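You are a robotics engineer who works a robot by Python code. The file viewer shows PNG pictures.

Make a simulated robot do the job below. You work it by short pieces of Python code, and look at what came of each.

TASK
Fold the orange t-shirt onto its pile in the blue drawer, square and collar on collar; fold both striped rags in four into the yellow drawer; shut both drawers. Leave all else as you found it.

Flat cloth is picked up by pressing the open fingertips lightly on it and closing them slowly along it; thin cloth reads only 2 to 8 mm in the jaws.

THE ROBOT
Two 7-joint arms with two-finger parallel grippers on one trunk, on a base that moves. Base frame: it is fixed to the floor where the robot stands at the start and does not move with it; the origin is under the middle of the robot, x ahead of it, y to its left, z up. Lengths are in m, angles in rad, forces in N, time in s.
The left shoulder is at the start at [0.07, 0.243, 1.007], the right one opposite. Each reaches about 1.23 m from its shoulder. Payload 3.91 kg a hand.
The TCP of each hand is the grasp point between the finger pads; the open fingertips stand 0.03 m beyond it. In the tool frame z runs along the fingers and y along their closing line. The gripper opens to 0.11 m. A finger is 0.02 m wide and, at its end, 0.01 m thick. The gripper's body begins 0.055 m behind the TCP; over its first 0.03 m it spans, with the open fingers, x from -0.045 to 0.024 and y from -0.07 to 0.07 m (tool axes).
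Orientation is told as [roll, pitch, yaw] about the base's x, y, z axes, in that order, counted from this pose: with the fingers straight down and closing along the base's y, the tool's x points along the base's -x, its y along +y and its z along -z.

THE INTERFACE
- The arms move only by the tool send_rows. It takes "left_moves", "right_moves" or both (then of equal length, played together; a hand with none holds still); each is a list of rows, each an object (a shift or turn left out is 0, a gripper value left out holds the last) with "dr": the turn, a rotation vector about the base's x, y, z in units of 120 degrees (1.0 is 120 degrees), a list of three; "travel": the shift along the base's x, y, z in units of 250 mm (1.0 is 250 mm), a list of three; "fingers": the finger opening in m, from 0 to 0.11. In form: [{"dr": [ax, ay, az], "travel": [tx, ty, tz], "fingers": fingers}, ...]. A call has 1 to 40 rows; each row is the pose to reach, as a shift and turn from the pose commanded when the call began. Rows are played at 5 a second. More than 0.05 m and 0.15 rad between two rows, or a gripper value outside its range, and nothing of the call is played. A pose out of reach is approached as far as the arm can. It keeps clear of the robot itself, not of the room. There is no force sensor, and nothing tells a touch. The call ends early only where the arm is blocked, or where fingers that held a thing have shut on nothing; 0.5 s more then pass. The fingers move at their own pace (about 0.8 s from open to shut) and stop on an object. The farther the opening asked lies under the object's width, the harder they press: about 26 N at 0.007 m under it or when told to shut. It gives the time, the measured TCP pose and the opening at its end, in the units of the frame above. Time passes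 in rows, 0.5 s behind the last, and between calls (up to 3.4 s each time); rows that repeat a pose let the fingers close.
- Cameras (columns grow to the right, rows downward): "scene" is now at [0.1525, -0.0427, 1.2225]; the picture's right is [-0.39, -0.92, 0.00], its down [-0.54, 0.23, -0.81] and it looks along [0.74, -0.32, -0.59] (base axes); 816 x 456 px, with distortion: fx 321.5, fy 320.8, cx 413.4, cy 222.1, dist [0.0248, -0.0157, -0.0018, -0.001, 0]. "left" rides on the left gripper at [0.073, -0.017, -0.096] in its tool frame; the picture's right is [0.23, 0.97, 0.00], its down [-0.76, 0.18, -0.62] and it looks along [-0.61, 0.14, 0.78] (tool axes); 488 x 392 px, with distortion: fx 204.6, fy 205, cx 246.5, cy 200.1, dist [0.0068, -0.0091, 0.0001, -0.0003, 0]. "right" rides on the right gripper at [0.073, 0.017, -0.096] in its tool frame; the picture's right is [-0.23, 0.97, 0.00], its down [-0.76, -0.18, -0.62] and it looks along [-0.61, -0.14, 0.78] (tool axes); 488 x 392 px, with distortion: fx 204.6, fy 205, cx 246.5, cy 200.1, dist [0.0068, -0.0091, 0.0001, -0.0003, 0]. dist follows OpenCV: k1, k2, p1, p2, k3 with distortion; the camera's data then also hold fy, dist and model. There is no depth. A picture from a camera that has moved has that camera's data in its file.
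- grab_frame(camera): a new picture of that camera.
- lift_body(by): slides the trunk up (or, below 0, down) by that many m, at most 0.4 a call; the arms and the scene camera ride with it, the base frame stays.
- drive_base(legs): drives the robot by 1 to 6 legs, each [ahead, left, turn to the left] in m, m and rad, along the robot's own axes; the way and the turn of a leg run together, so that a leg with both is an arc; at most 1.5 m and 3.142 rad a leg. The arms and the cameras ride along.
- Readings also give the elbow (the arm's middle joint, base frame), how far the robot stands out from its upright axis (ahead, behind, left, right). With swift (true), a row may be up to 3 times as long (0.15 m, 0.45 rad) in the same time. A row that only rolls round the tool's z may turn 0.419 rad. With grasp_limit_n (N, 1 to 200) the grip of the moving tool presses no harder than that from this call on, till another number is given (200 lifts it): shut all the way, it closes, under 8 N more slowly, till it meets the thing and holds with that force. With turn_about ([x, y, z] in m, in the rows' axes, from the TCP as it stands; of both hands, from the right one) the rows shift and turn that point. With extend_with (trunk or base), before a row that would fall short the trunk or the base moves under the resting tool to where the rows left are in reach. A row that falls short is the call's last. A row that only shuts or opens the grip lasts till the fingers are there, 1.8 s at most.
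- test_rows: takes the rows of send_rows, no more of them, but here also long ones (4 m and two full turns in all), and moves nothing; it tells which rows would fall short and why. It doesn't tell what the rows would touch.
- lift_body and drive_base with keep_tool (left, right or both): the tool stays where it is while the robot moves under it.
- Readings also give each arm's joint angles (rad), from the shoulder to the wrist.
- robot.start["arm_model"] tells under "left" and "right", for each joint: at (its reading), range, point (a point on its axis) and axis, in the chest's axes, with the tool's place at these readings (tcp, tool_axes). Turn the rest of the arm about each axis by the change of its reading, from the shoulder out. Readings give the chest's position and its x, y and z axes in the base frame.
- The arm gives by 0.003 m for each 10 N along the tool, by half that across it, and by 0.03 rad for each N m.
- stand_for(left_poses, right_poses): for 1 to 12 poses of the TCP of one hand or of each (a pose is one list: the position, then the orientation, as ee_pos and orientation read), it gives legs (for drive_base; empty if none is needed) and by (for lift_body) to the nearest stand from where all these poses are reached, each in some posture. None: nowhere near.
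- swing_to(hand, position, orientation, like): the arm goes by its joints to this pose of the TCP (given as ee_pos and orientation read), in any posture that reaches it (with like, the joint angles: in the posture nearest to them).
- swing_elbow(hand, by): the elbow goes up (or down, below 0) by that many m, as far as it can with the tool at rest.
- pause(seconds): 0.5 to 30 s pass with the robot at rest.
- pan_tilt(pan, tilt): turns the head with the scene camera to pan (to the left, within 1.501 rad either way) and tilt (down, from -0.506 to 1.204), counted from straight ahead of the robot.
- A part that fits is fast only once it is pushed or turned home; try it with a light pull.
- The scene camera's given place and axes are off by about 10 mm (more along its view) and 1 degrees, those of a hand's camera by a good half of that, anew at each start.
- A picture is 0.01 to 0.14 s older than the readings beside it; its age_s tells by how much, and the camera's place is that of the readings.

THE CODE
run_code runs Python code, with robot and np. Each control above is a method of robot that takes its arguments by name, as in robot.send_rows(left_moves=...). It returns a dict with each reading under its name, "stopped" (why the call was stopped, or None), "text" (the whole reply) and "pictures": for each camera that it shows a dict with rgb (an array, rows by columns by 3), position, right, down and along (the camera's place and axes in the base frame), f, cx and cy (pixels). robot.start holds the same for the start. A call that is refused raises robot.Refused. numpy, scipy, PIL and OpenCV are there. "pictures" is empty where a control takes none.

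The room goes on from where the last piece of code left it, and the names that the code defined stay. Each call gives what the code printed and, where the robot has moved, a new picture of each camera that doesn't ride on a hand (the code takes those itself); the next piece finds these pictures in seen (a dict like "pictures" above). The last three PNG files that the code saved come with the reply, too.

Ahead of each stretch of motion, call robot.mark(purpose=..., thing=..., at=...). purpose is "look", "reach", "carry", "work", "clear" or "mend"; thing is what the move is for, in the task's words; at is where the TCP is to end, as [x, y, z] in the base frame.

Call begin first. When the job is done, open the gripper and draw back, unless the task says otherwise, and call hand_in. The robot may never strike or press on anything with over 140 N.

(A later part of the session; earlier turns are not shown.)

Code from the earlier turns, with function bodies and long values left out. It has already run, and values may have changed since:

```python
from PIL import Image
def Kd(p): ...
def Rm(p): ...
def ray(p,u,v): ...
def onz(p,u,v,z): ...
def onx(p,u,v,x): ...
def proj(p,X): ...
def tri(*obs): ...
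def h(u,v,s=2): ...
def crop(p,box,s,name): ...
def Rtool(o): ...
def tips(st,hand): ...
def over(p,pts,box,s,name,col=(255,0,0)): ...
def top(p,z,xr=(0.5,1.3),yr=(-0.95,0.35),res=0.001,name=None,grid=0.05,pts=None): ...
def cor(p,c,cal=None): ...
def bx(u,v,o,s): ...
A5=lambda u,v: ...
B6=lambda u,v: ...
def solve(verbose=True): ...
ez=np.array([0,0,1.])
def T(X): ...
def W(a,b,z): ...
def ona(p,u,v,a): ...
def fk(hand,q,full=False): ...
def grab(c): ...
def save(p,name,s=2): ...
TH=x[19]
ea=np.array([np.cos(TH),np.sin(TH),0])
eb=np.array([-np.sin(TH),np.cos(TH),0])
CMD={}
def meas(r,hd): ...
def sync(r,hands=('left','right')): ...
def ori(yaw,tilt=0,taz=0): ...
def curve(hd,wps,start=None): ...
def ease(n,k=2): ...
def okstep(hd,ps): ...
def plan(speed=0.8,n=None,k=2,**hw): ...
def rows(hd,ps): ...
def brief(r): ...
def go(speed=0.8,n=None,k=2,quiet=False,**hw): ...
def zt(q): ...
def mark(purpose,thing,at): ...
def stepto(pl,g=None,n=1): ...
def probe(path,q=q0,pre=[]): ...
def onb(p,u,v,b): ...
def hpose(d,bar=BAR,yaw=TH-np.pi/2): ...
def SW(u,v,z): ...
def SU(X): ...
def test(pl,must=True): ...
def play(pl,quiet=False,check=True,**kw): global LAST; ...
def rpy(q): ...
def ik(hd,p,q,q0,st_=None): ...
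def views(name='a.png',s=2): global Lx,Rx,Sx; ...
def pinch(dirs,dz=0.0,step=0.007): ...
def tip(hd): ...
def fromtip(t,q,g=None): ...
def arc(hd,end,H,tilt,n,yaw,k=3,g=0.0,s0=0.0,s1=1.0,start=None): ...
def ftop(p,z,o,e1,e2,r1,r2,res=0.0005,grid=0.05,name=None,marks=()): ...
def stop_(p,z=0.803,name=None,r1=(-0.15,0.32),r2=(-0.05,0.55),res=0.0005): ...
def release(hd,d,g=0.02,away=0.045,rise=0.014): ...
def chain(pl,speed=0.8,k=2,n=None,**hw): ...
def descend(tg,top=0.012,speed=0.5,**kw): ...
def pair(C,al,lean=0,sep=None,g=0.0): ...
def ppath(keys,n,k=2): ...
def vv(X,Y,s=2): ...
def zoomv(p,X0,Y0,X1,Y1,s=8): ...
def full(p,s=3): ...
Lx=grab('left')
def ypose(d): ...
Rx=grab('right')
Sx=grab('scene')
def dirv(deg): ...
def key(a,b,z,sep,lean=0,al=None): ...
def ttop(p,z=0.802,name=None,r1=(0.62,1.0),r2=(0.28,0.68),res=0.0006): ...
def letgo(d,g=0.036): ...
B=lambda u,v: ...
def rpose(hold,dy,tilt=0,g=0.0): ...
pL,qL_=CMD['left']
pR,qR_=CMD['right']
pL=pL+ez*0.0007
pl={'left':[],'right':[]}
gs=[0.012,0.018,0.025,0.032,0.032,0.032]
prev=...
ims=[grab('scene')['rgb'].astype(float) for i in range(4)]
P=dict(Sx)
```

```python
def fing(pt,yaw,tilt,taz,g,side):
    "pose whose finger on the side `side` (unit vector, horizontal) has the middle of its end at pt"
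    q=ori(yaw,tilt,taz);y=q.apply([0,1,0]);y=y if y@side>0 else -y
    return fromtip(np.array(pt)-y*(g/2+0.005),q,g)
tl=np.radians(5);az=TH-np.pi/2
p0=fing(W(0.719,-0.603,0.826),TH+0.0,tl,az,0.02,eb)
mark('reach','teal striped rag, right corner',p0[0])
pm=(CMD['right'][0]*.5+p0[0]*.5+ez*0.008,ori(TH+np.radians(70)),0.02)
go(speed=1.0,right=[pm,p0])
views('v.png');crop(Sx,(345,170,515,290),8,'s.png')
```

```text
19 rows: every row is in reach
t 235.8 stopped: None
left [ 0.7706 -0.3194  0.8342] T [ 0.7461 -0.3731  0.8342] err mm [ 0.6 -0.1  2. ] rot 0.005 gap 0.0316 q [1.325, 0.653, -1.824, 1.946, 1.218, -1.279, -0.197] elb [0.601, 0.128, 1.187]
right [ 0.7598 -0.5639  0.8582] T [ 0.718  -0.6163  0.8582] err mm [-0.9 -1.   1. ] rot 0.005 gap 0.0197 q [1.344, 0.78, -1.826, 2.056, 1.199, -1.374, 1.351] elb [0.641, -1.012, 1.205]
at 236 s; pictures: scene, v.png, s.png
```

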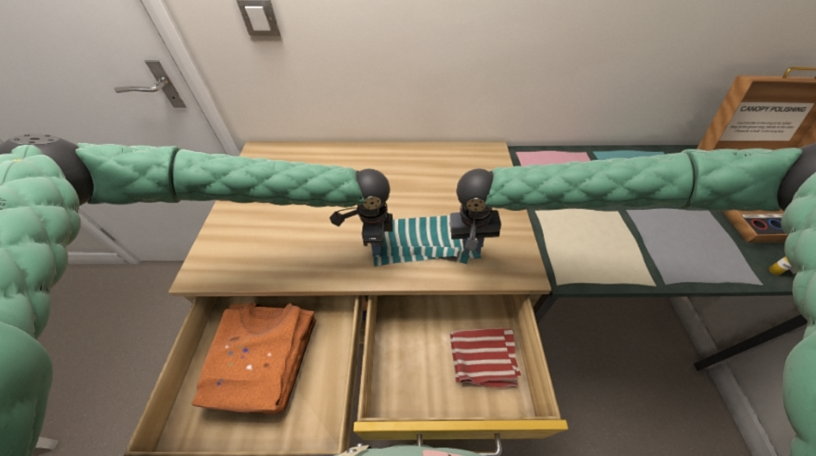

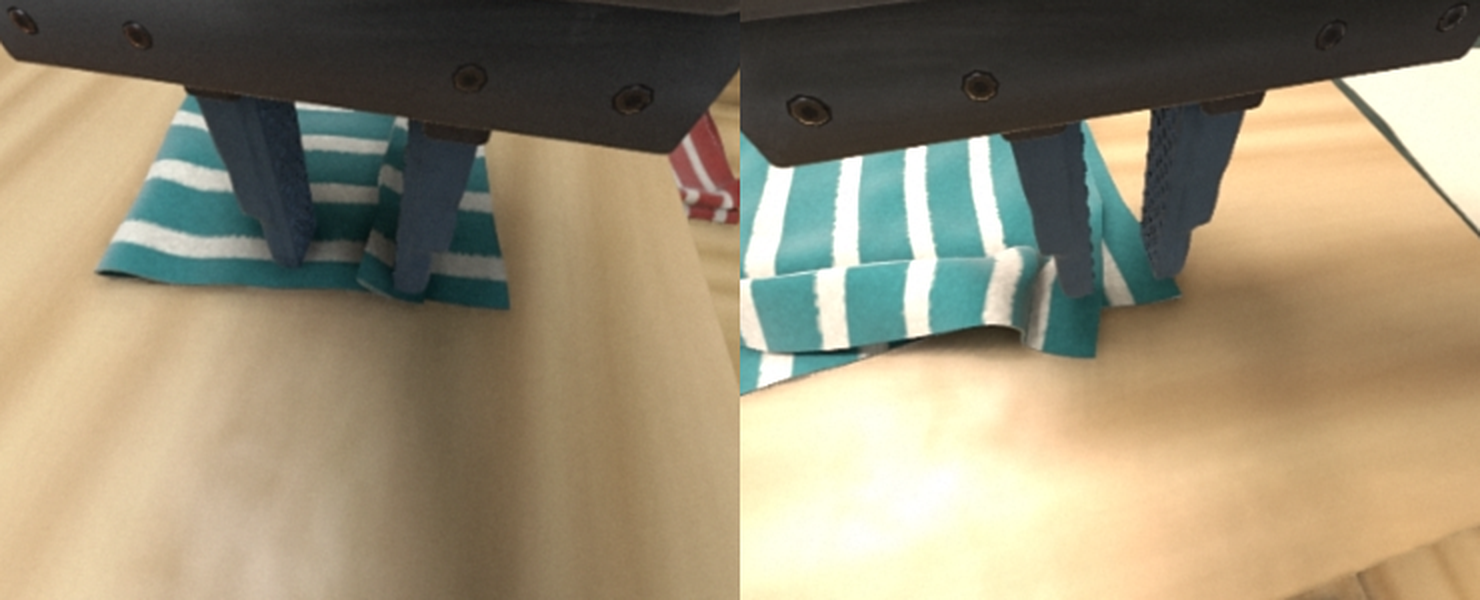

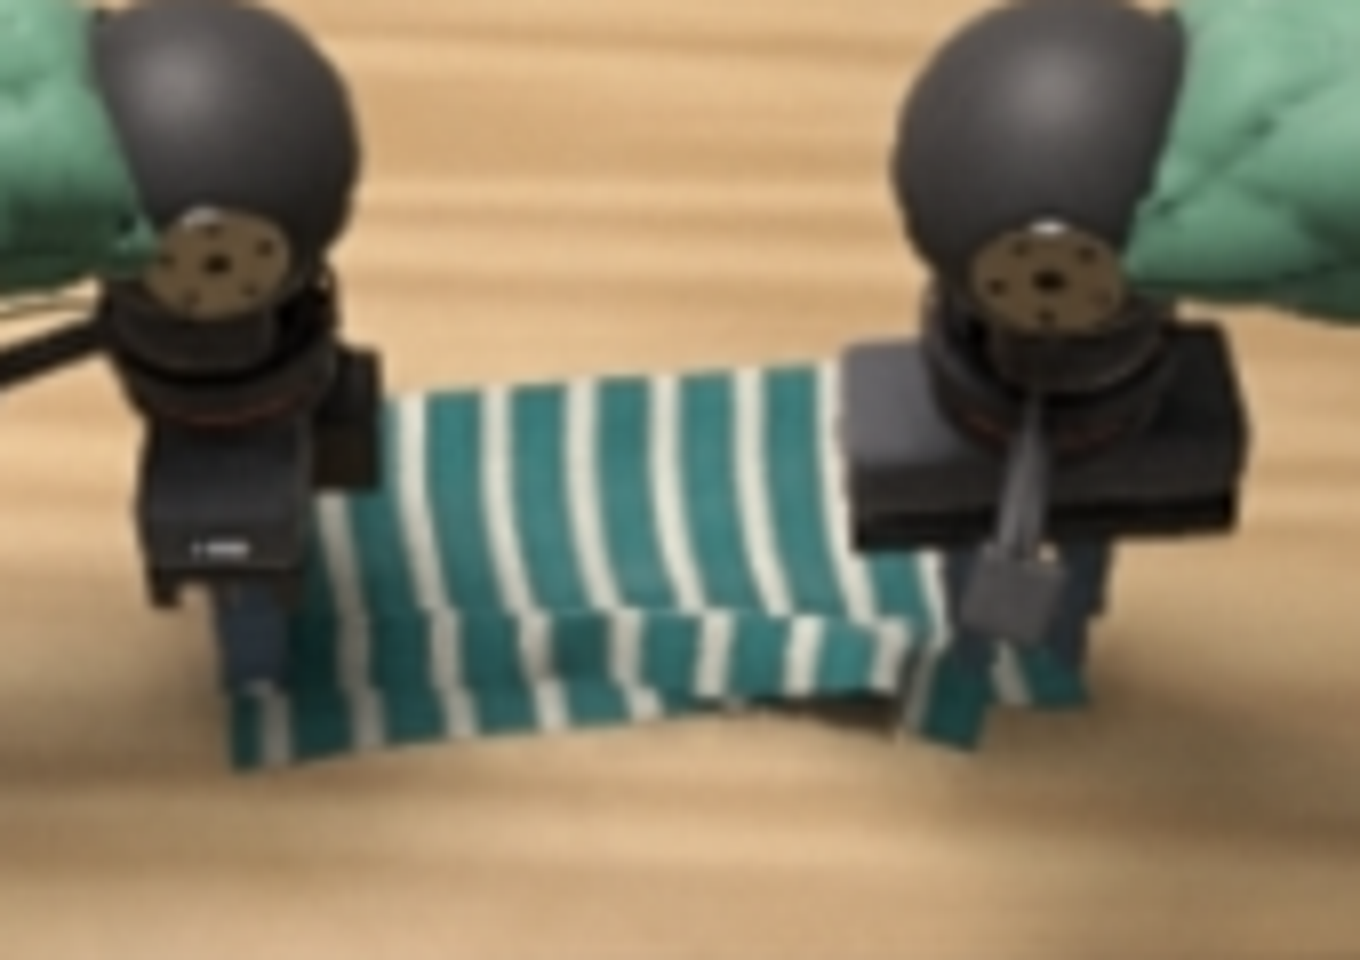

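```python
cU=T(onz(Rx,*vv(1095,358),0.802));cLo=T(onz(Rx,*vv(1180,297),0.803));cE=T(onz(Rx,*vv(1105,306),0.802));cS=T(onz(Rx,*vv(1042,350),0.802));print(cU,cLo,cE,cS)
a0=cU[0]+0.0055;b0=cU[1]+0.0075
f=lambda a,b,z:fing(W(a,b,z),TH,tl,az,0.02,eb)
mark('work','teal striped rag, right corner',f(a0,b0-0.038,0.8)[0])
pl=plan(speed=0.5,k=2,right=[f(a0,b0,0.810)])
pl['right']+=[f(a0,b0,0.804),f(a0,b0,0.7995),f(a0,b0,0.7995)]
pl=chain(pl,n=6,right=[f(a0+0.001,b0-0.038,0.7995)])
play(pl)
views('v.png');crop(Sx,(345,170,515,290),8,'s.png')
```

```text
[ 0.6951 -0.6075  0.802 ] [ 0.7114 -0.6455  0.803 ] [ 0.7138 -0.6154  0.802 ] [ 0.7017 -0.5894  0.802 ]
12 rows: every row is in reach
t 238.5 stopped: None
left [ 0.7704 -0.3198  0.8342] T [ 0.7458 -0.3735  0.8342] err mm [ 0.4 -0.5  2. ] rot 0.004 gap 0.0316 q [1.323, 0.653, -1.824, 1.944, 1.218, -1.278, -0.197] elb [0.601, 0.127, 1.187]
right [ 0.7455 -0.5989  0.8327] T [ 0.7012 -0.6502  0.8327] err mm [-0.4  0.1  2. ] rot 0.006 gap 0.0201 q [1.316, 0.841, -1.854, 2.073, 1.15, -1.33, 1.323] elb [0.617, -1.039, 1.199]
at 239 s; pictures: scene, v.png, s.png
```

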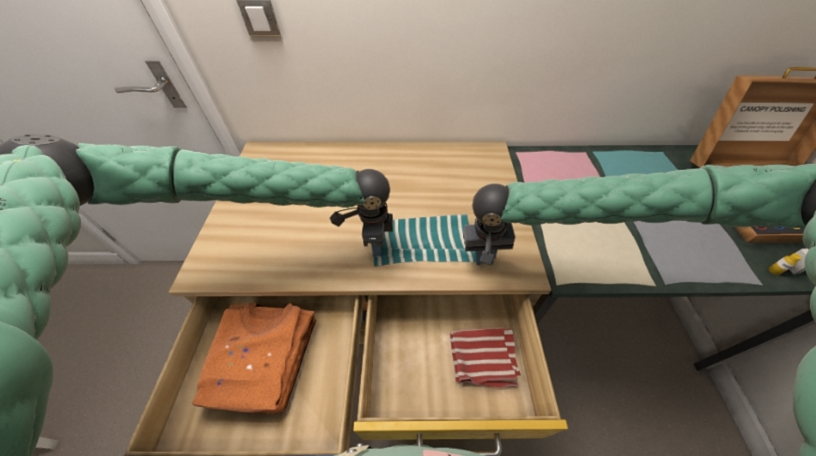

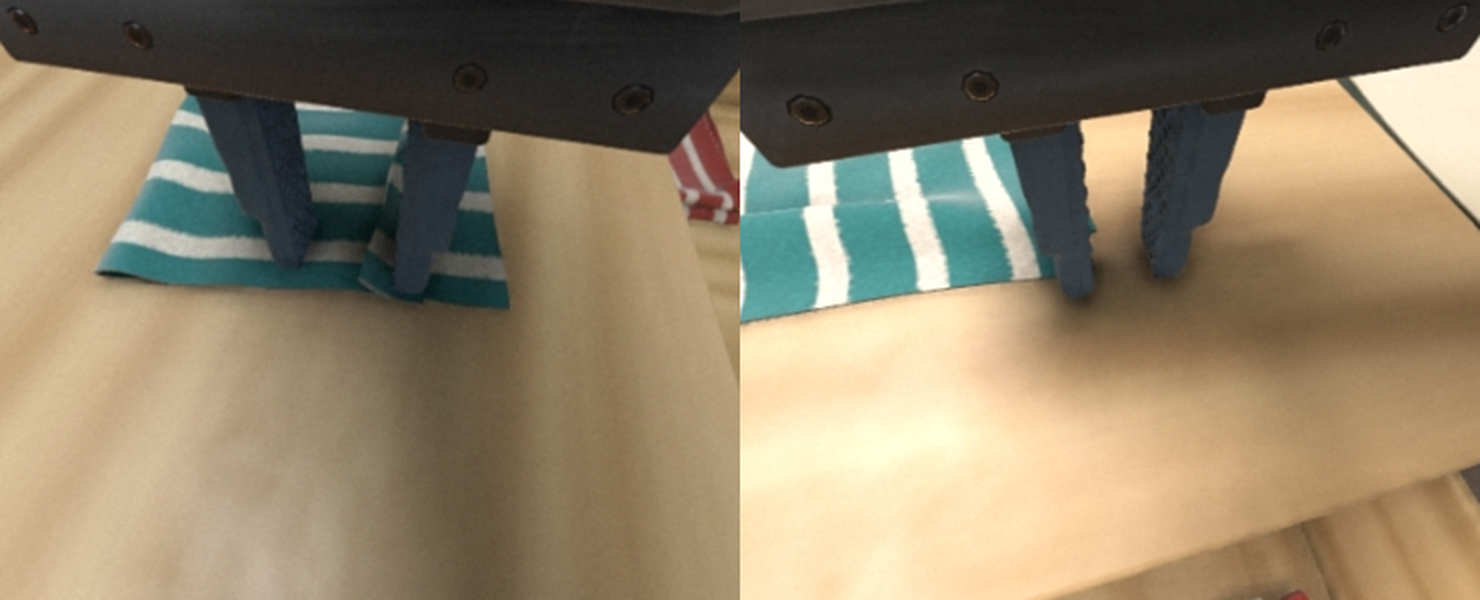

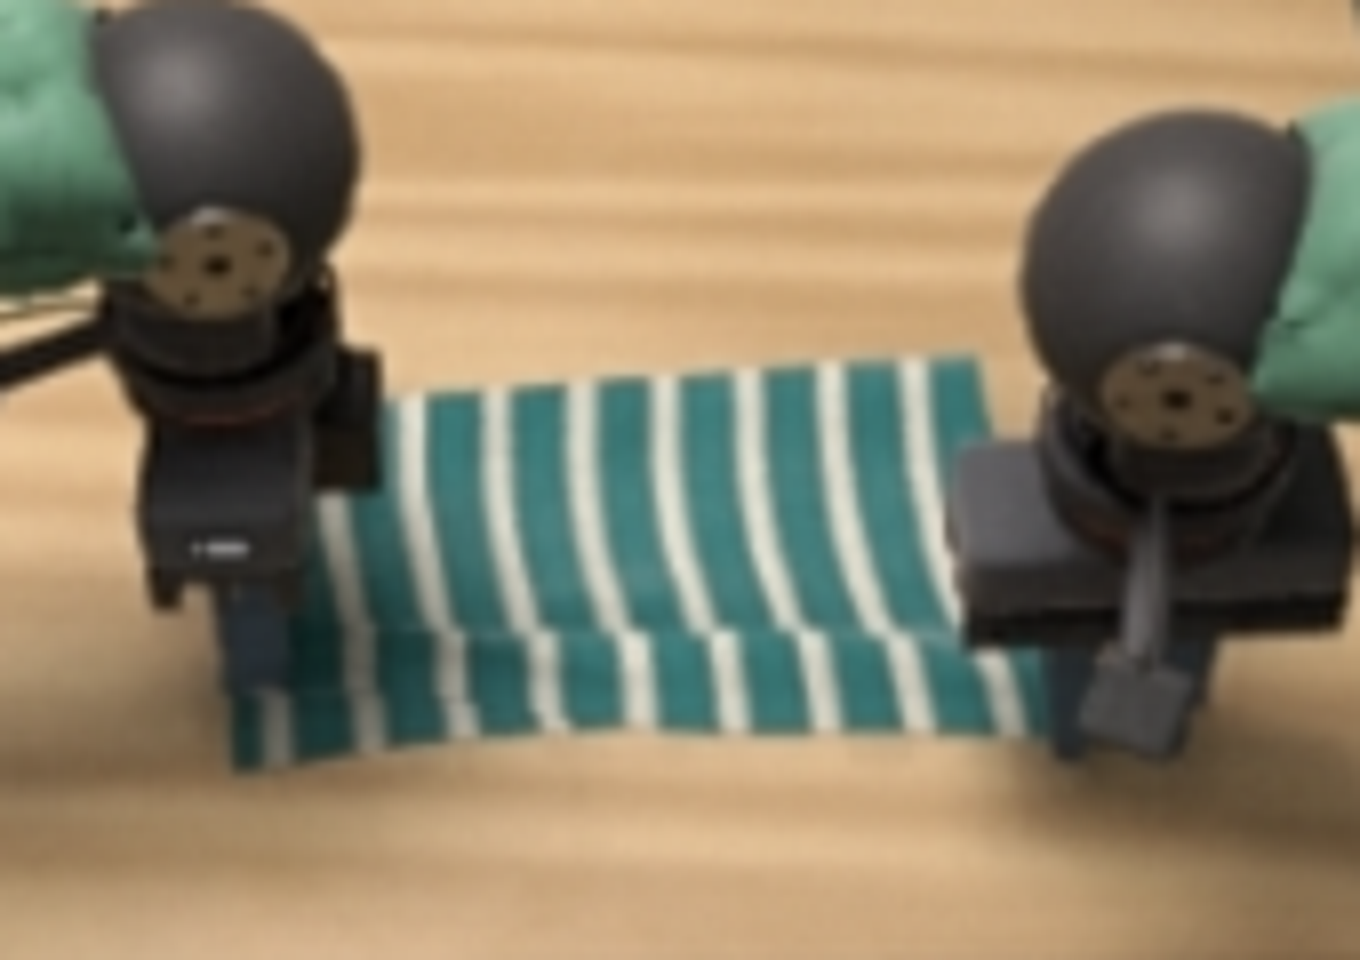

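```python
p,q=CMD['left']
mark('work','teal striped rag, left corner',p+ez*0.022)
go(n=4,left=[(p+ez*0.022,q,0.032)])
views('v.png');crop(Sx,(345,170,515,290),8,'s.png')
Image.fromarray(zoomv(Lx,250,120,530,380,8)).save('z.png')
```

```text
4 rows: every row is in reach
t 239.6 stopped: None
left [ 0.7695 -0.3195  0.8544] T [ 0.745  -0.3732  0.8544] err mm [-0.5 -0.2  0.2] rot 0.004 gap 0.0316 q [1.342, 0.661, -1.81, 1.969, 1.237, -1.3, -0.194] elb [0.6, 0.131, 1.196]
right [ 0.7456 -0.5992  0.8327] T [ 0.7013 -0.6505  0.8327] err mm [-0.3 -0.2  2. ] rot 0.005 gap 0.0197 q [1.316, 0.841, -1.854, 2.073, 1.148, -1.332, 1.325] elb [0.617, -1.039, 1.199]
at 240 s; pictures: scene, v.png, s.png, z.png
```

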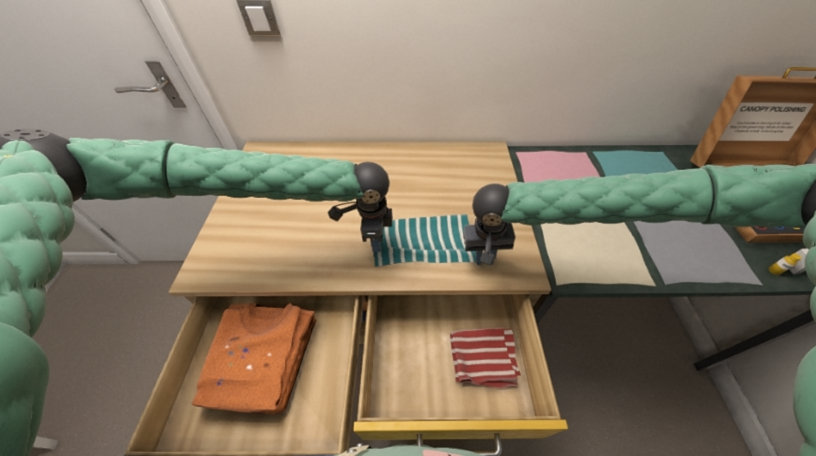

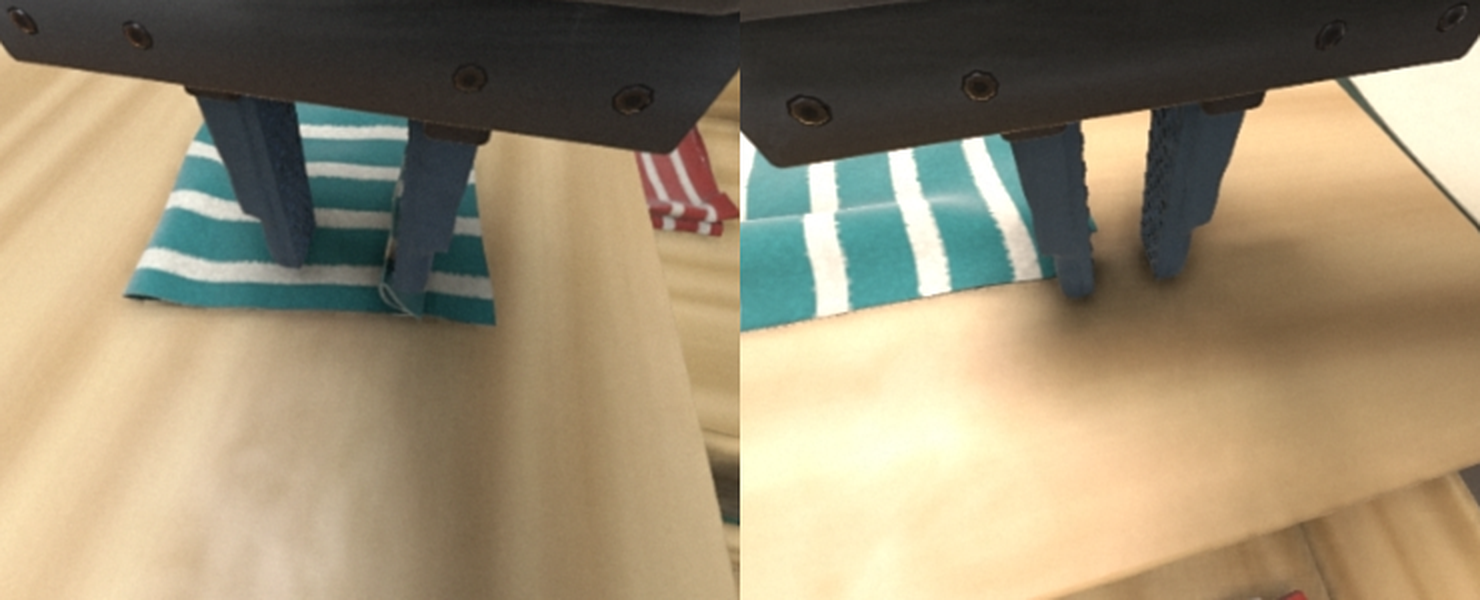

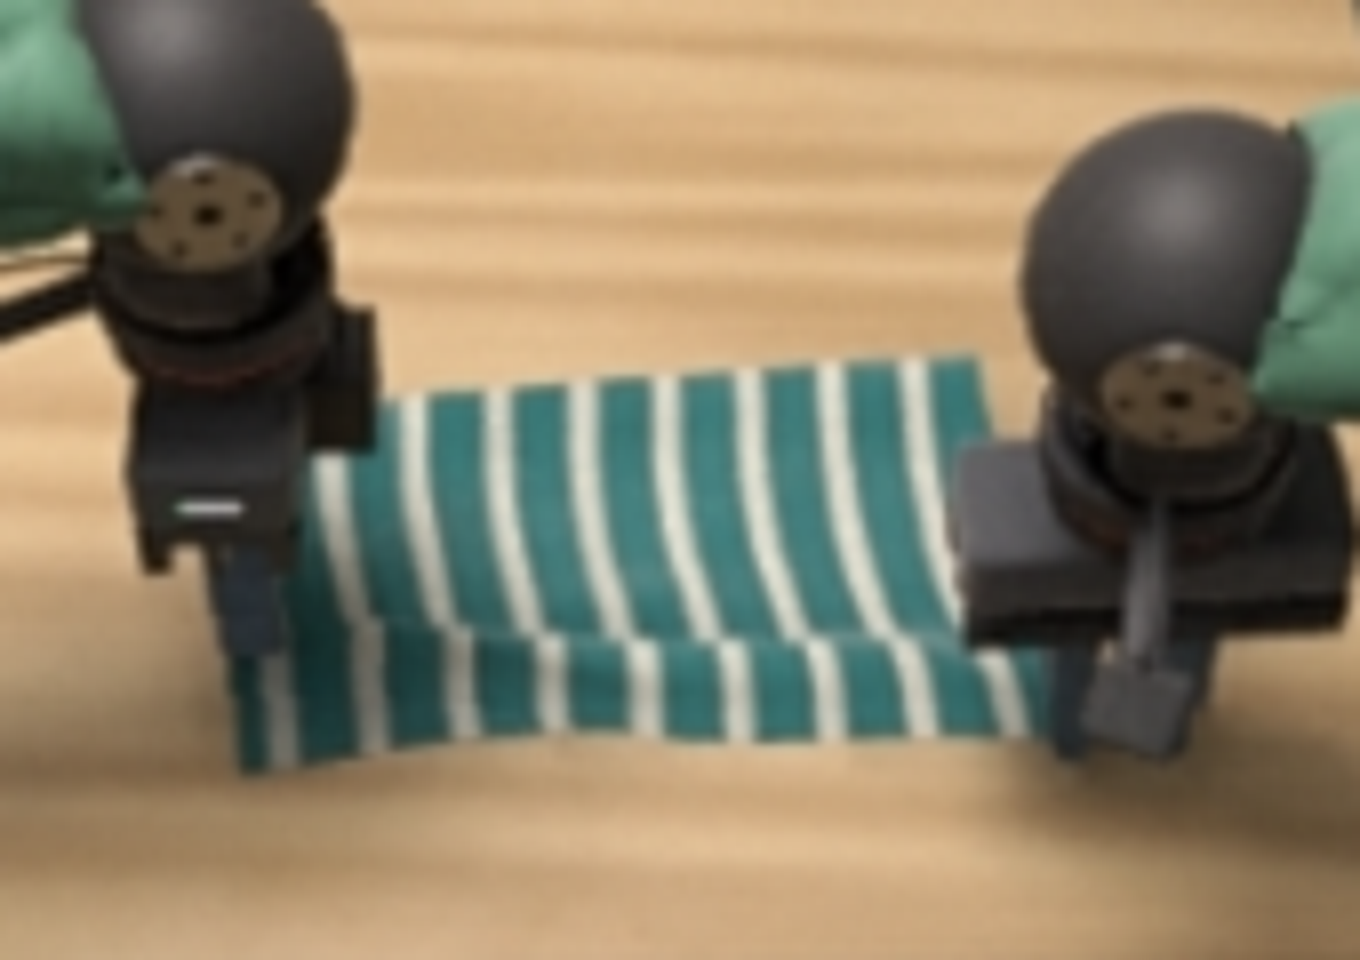

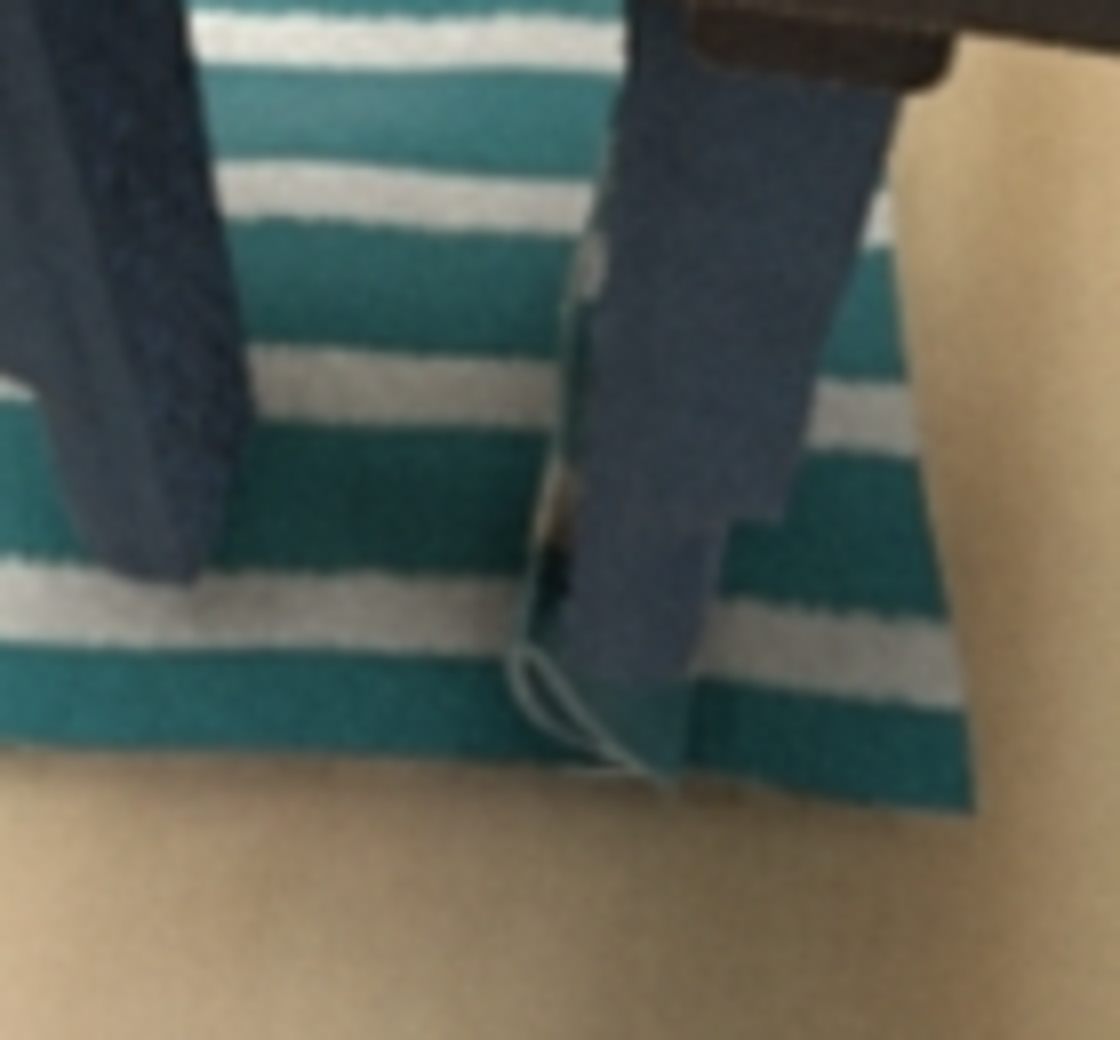

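```python
def two(ai,zi,ge,zo,g,b=-0.374):
    "left hand: far finger's end at (ai,zi), near finger ge+0.01 nearer at height zo"
    d=ge+0.01;t=np.arcsin((zo-zi)/d)
    q=ori(TH-np.pi/2,t,TH+np.pi)
    return fromtip(W(ai-d*np.cos(t)/2,b,(zi+zo)/2),q,g)
x=two(0.753,0.8002,0.018,0.8026,0.018);y=x[1].apply([0,1,0]);print(y,T(x[0]),T(x[0]+zt(x[1])*.03+y*0.014),T(x[0]+zt(x[1])*.03-y*0.014))
pl={'left':[two(0.757,0.819,0.024,0.8205,0.018),two(0.754,0.811,0.018,0.8134,0.018),two(0.753,0.8045,0.018,0.8069,0.018),x,x]}
prev=0.018
for g,zo in [(0.023,0.8024),(0.028,0.8014),(0.033,0.8007),(0.038,0.8006),(0.043,0.8006),(0.048,0.8005),(0.054,0.8003),(0.054,0.8002)]:
    ge=(g+prev)/2;prev=g;pl['left'].append(two(0.753,0.8002,ge,zo,g))
mark('work','teal striped rag, left corner',pl['left'][-1][0])
play(pl)
views('v.png');crop(Sx,(345,170,515,290),8,'s.png')
```

```text
[ 0.99382193  0.07050548 -0.08571429] [ 0.7416 -0.374   0.8313] [ 0.753  -0.374   0.8002] [ 0.7251 -0.374   0.8026]
13 rows: every row is in reach
t 242.4 stopped: None
left [ 0.747  -0.3219  0.8326] T [ 0.7223 -0.374   0.8326] err mm [1.3 0.1 2.4] rot 0.002 gap 0.0541 q [1.314, 0.665, -1.833, 1.993, 1.19, -1.281, -0.157] elb [0.596, 0.133, 1.183]
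right [ 0.7455 -0.5993  0.8327] T [ 0.7012 -0.6506  0.8327] err mm [-0.4 -0.3  2. ] rot 0.005 gap 0.0197 q [1.316, 0.841, -1.854, 2.073, 1.15, -1.332, 1.323] elb [0.617, -1.039, 1.198]
at 242 s; pictures: scene, v.png, s.png
```

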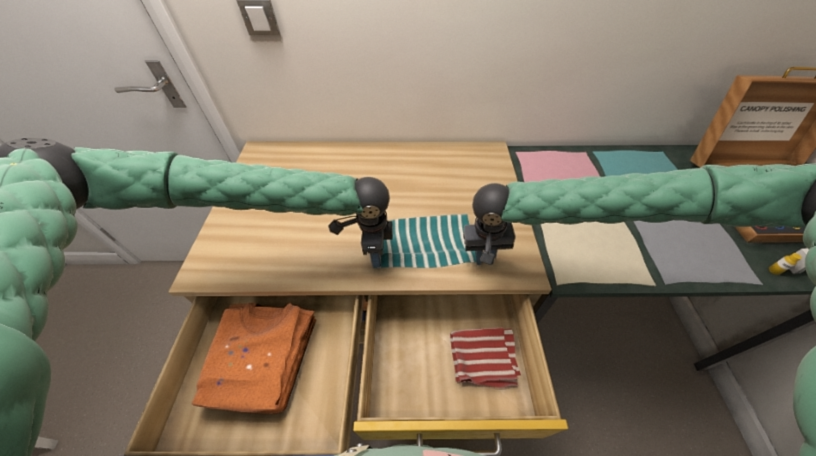

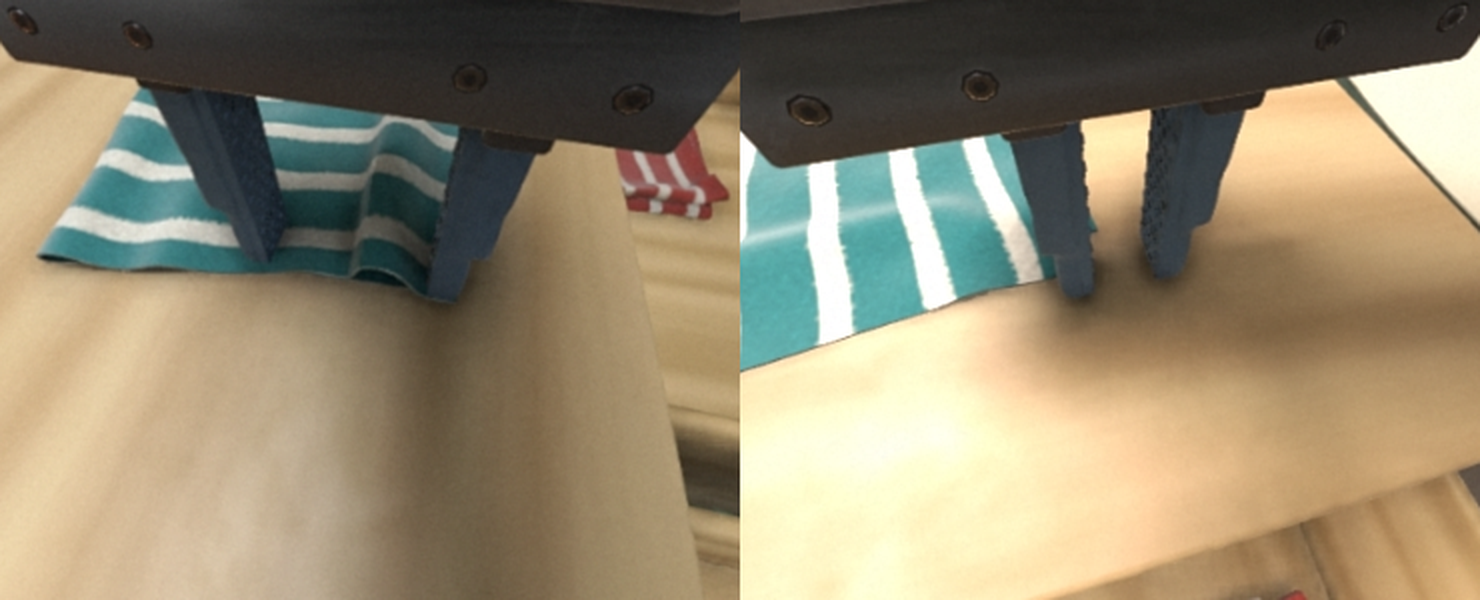

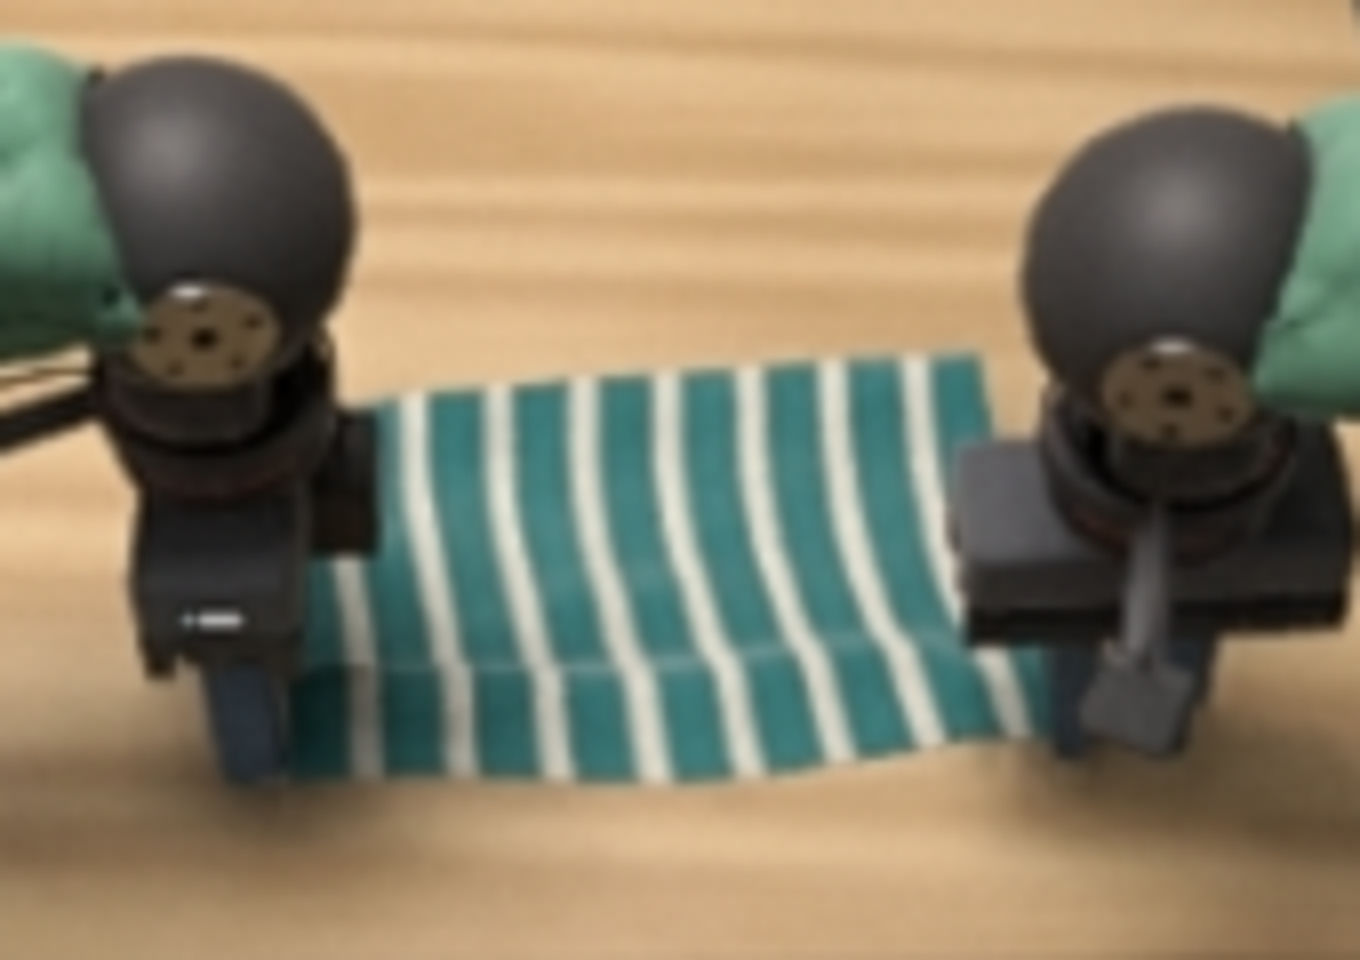

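```python
sk=np.radians(7.5);A2=TH+sk;ea2=np.array([np.cos(A2),np.sin(A2),0]);eb2=np.array([-np.sin(A2),np.cos(A2),0])
t18=np.radians(1.8)
qLf=ori(A2-np.pi,t18,A2+np.pi/2);qRn=ori(A2,t18,A2+np.pi/2)
hR=W(0.724,-0.627,0.83);hL=hR+ea2*0.113
print(T(hL))
pL,q=CMD['left'];pR,q2=CMD['right']
mark('reach','teal striped rag, right end',hL+ez*.03)
go(speed=0.9,left=[(pL+ez*0.02,q,0.05),(W(0.80,-0.44,0.885),ori(TH-np.pi*0.72),0.036),(W(0.836,-0.53,0.878),ori(A2-np.pi*0.95),0.036),fromtip(hL,qLf,0.036)],
   right=[(pR+ez*0.012,q2,0.02),(pR+ez*0.026,q2,0.03),fromtip(hR,qRn,0.036)])
views('v.png');ttop(Sx,0.804,'t.png',(0.64,0.92),(0.32,0.68),0.0003)
```

```text
[ 0.836  -0.6123  0.83  ]
14 rows: every row is in reach
t 246.3 stopped: None
left [ 0.8774 -0.5527  0.8598] T [ 0.8361 -0.6134  0.8598] err mm [-0.1 -0.2 -0.2] rot 0.004 gap 0.036 q [1.41, 0.176, -1.836, 1.518, 1.407, -1.3, -1.618] elb [0.712, -0.106, 1.211]
right [ 0.7659 -0.5768  0.8608] T [ 0.7232 -0.6296  0.8608] err mm [-0.8 -1.7  0.8] rot 0.002 gap 0.0367 q [1.332, 0.843, -1.801, 2.061, 1.227, -1.265, 1.152] elb [0.62, -1.039, 1.207]
at 246 s; pictures: scene, v.png, t.png
```

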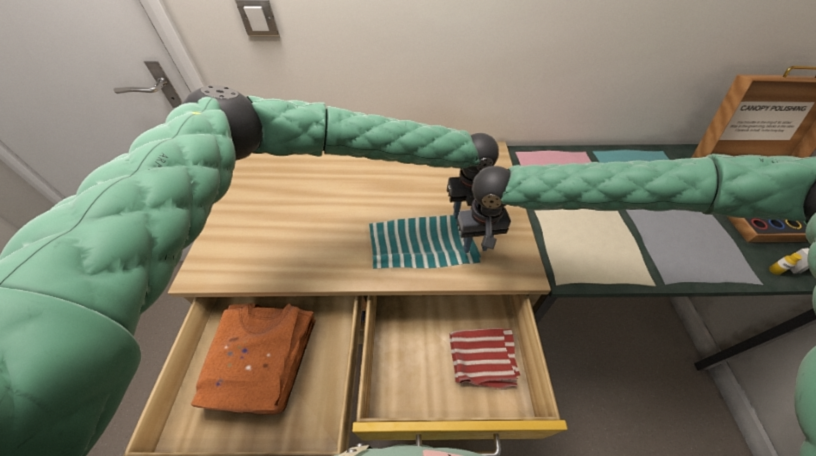

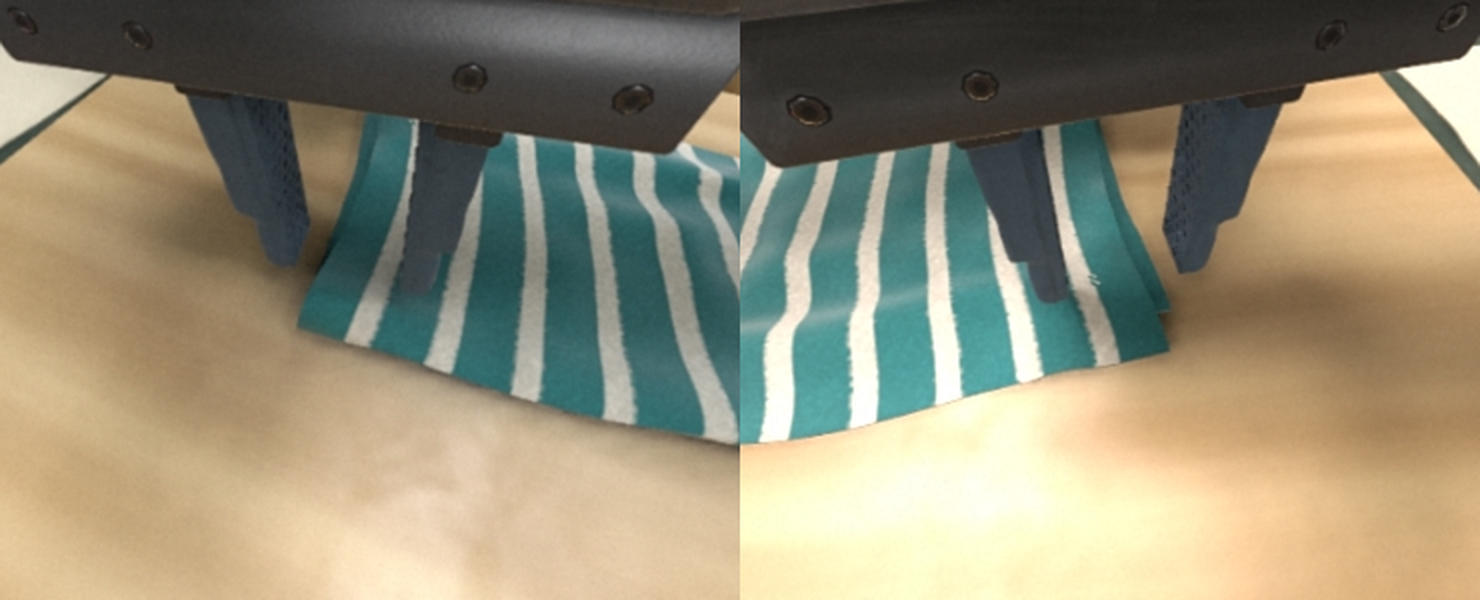

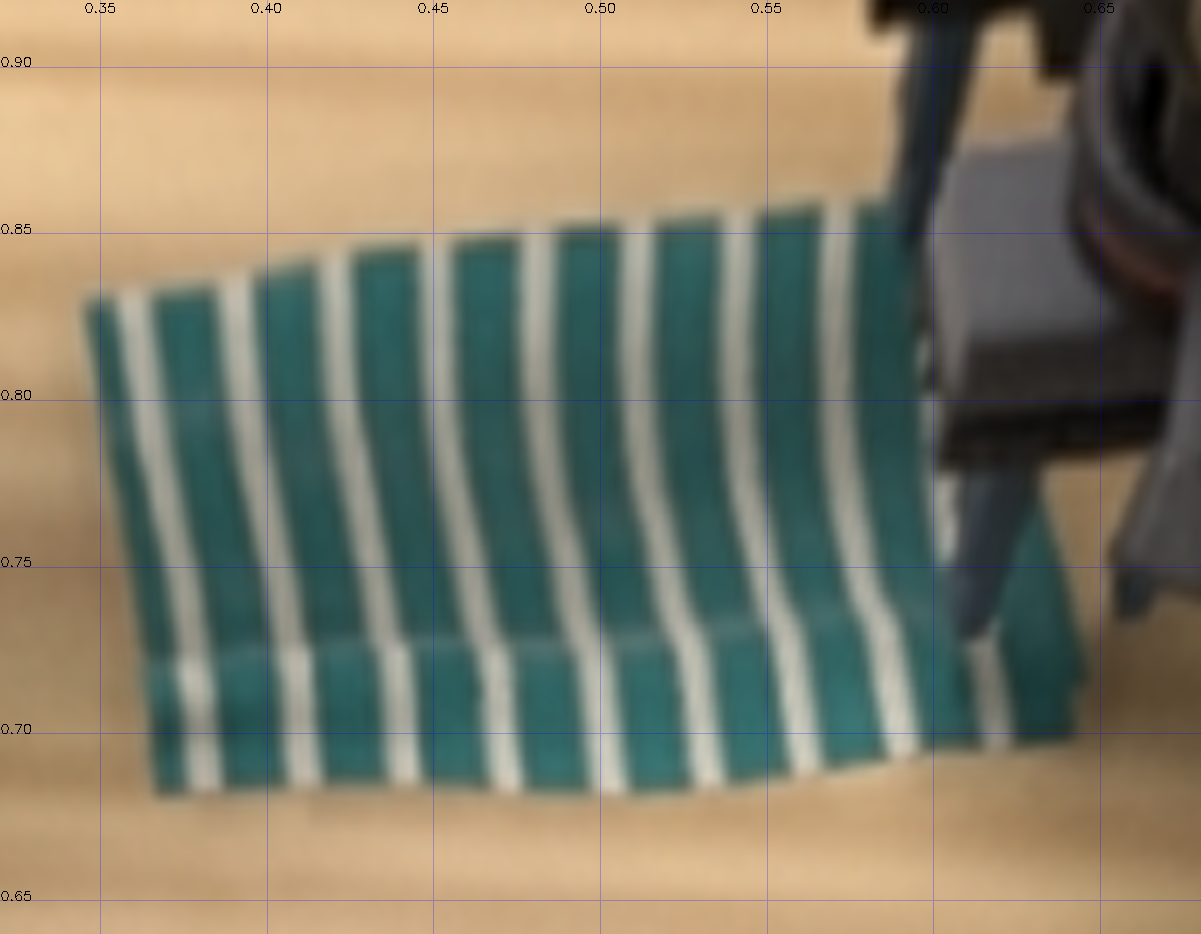

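```python
def T2(X): return np.array([X@ea2,X@eb2,X[2]]).round(4)
def W2(a,b,z): return a*ea2+b*eb2+z*ez
for nm,p,u,v,z in [('lowC',Rx,1170,310,.801),('upC',Rx,1169,351,.802),('low1',Rx,1148,258,.801),('low2',Rx,1131,220,.801),('up1',Rx,1141,283,.803),('up2',Rx,1122,235,.803),('fold',Lx,298,327,.805),('e1',Lx,318,280,.804),('e2',Lx,332,245,.802),('e3',Lx,350,190,.801),('f2',Lx,440,372,.804)]:
    print(nm,T2(onz(p,*vv(u,v),z)))
print('tips',T2(tip('right')),T2(tip('left')))
print('left end',T2(W(0.681,-0.366,0.802)),T2(W(0.831,-0.345,0.802)))
def fp(p,c,g,ax):
    im=ftop(p,0.802,[0,0],ea2,-eb2,(c[0]-0.05,c[0]+0.05),(-c[1]-0.05,-c[1]+0.05),0.0002);return im
Image.fromarray(np.hstack([fp(Lx,T2(tip('left')),0,0),fp(Rx,T2(tip('right')),0,0)])).save('z.png')
```

```text
lowC [ 0.6248 -0.7359  0.801 ]
upC [ 0.6094 -0.7303  0.802 ]
low1 [ 0.6494 -0.7341  0.801 ]
low2 [ 0.6706 -0.7322  0.801 ]
up1 [ 0.6378 -0.7277  0.803 ]
up2 [ 0.6624 -0.7259  0.803 ]
fold [ 0.7689 -0.732   0.805 ]
e1 [ 0.7482 -0.7306  0.804 ]
e2 [ 0.7298 -0.7299  0.802 ]
e3 [ 0.6971 -0.73    0.801 ]
f2 [ 0.7723 -0.6779  0.804 ]
tips [ 0.636  -0.7161  0.83  ] [ 0.749  -0.7161  0.83  ]
left end [ 0.6274 -0.4518  0.802 ] [ 0.7789 -0.4505  0.802 ]
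at 246 s; pictures: z.png
```

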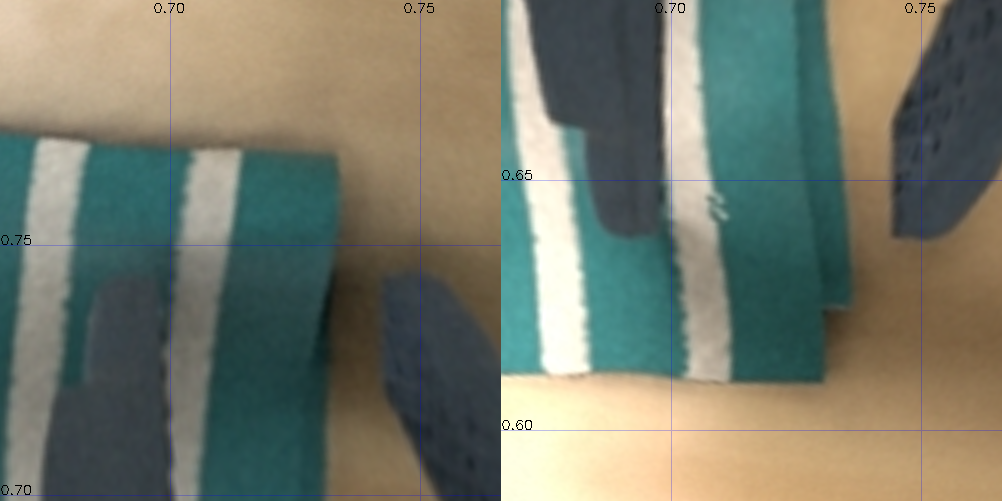

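```python
tL=fromtip(W2(0.751,-0.7135,0.7993),qLf,0.036);tR=fromtip(W2(0.638,-0.7105,0.7990),qRn,0.036)
mark('reach','teal striped rag, right end',tR[0])
descend({'left':tL,'right':tR})
pinch({'left':eb2,'right':eb2})
views('v.png')
```

```text
5 rows: every row is in reach
t 248.0 stopped: None
left [ 0.8791 -0.5497  0.832 ] T [ 0.838  -0.6105  0.832 ] err mm [ 0.2 -0.2  2.7] rot 0.003 gap 0.036 q [1.388, 0.169, -1.861, 1.487, 1.395, -1.265, -1.632] elb [0.71, -0.11, 1.197]
right [ 0.7667 -0.5701  0.8321] T [ 0.7244 -0.6229  0.8321] err mm [-0.9 -0.9  3.1] rot 0.004 gap 0.0357 q [1.309, 0.815, -1.826, 2.025, 1.203, -1.234, 1.155] elb [0.626, -1.027, 1.194]
6 rows: every row is in reach
t 249.8 stopped: None
left [ 0.8762 -0.5352  0.8322] T [ 0.8361 -0.5959  0.8322] err mm [ 0.4 -0.9  2.9] rot 0.005 gap 0.0085 q [1.389, 0.195, -1.861, 1.513, 1.389, -1.267, -1.637] elb [0.707, -0.096, 1.198]
right [ 0.7654 -0.5561  0.8318] T [ 0.7241 -0.6089  0.8318] err mm [ 0.9 -2.1  2.8] rot 0.002 gap 0.0031 q [1.304, 0.792, -1.819, 2.021, 1.199, -1.239, 1.176] elb [0.633, -1.018, 1.19]
at 250 s; pictures: scene, v.png
```

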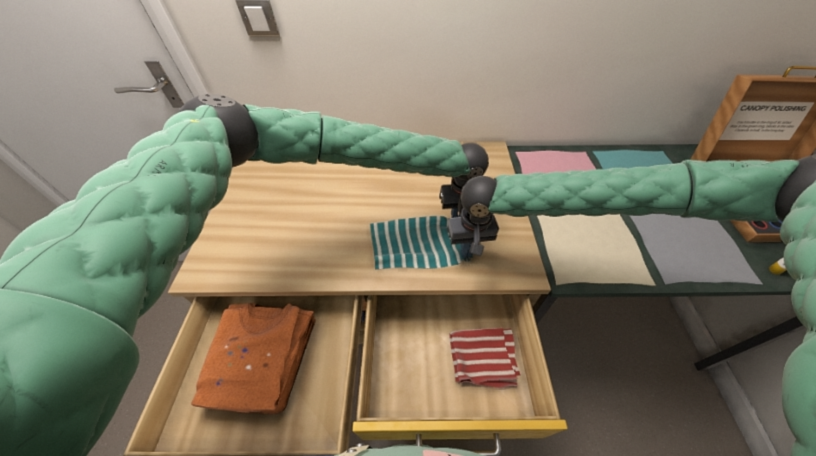

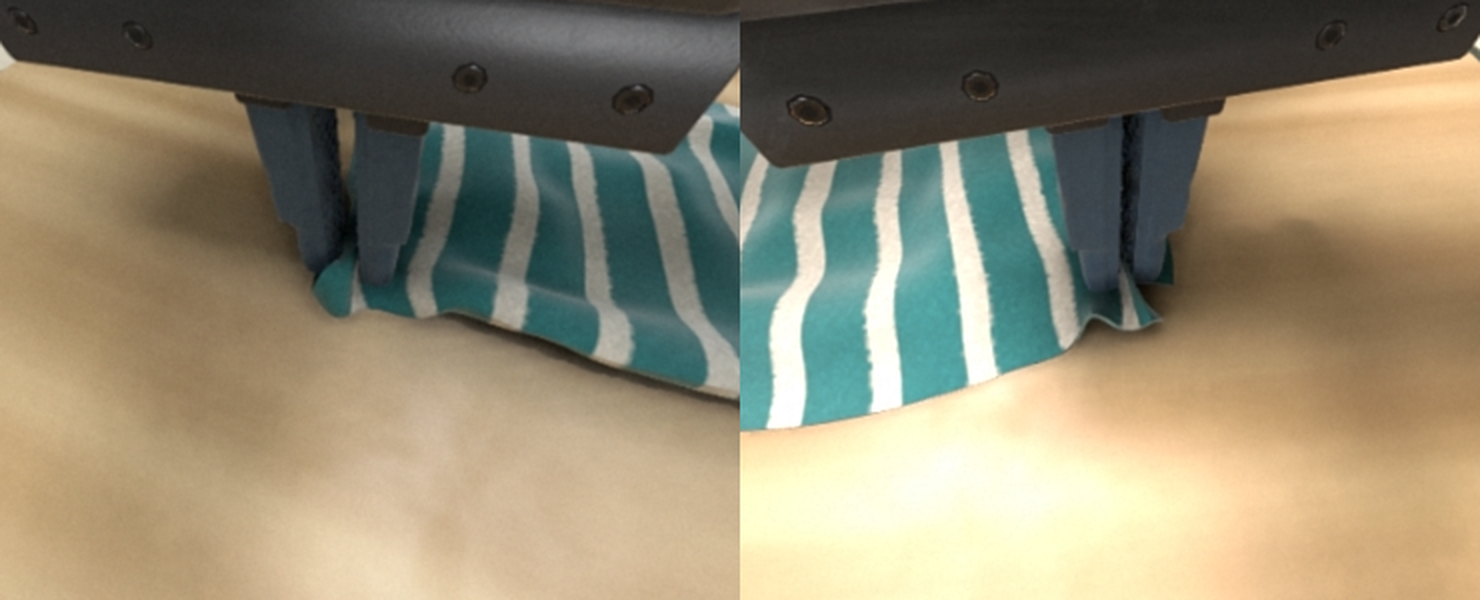

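```python
ims=[grab('right')['rgb'].astype(float) for i in range(4)]
P=dict(Rx);P['rgb']=np.clip(255*(np.mean(ims,0)/255)**0.65,0,255).astype('u1')
Image.fromarray(zoomv(P,1010,190,1230,380,11)).save('z.png')
print(T2(onz(Rx,*vv(1174,284),0.801)),T2(tip('right')),T2(tip('left')))
ttop(Sx,0.804,'t.png',(0.64,0.92),(0.32,0.68),0.0003)
```

```text
[ 0.6253 -0.7134  0.801 ] [ 0.638 -0.695  0.799] [ 0.751  -0.698   0.7993]
at 250 s; pictures: z.png, t.png
```

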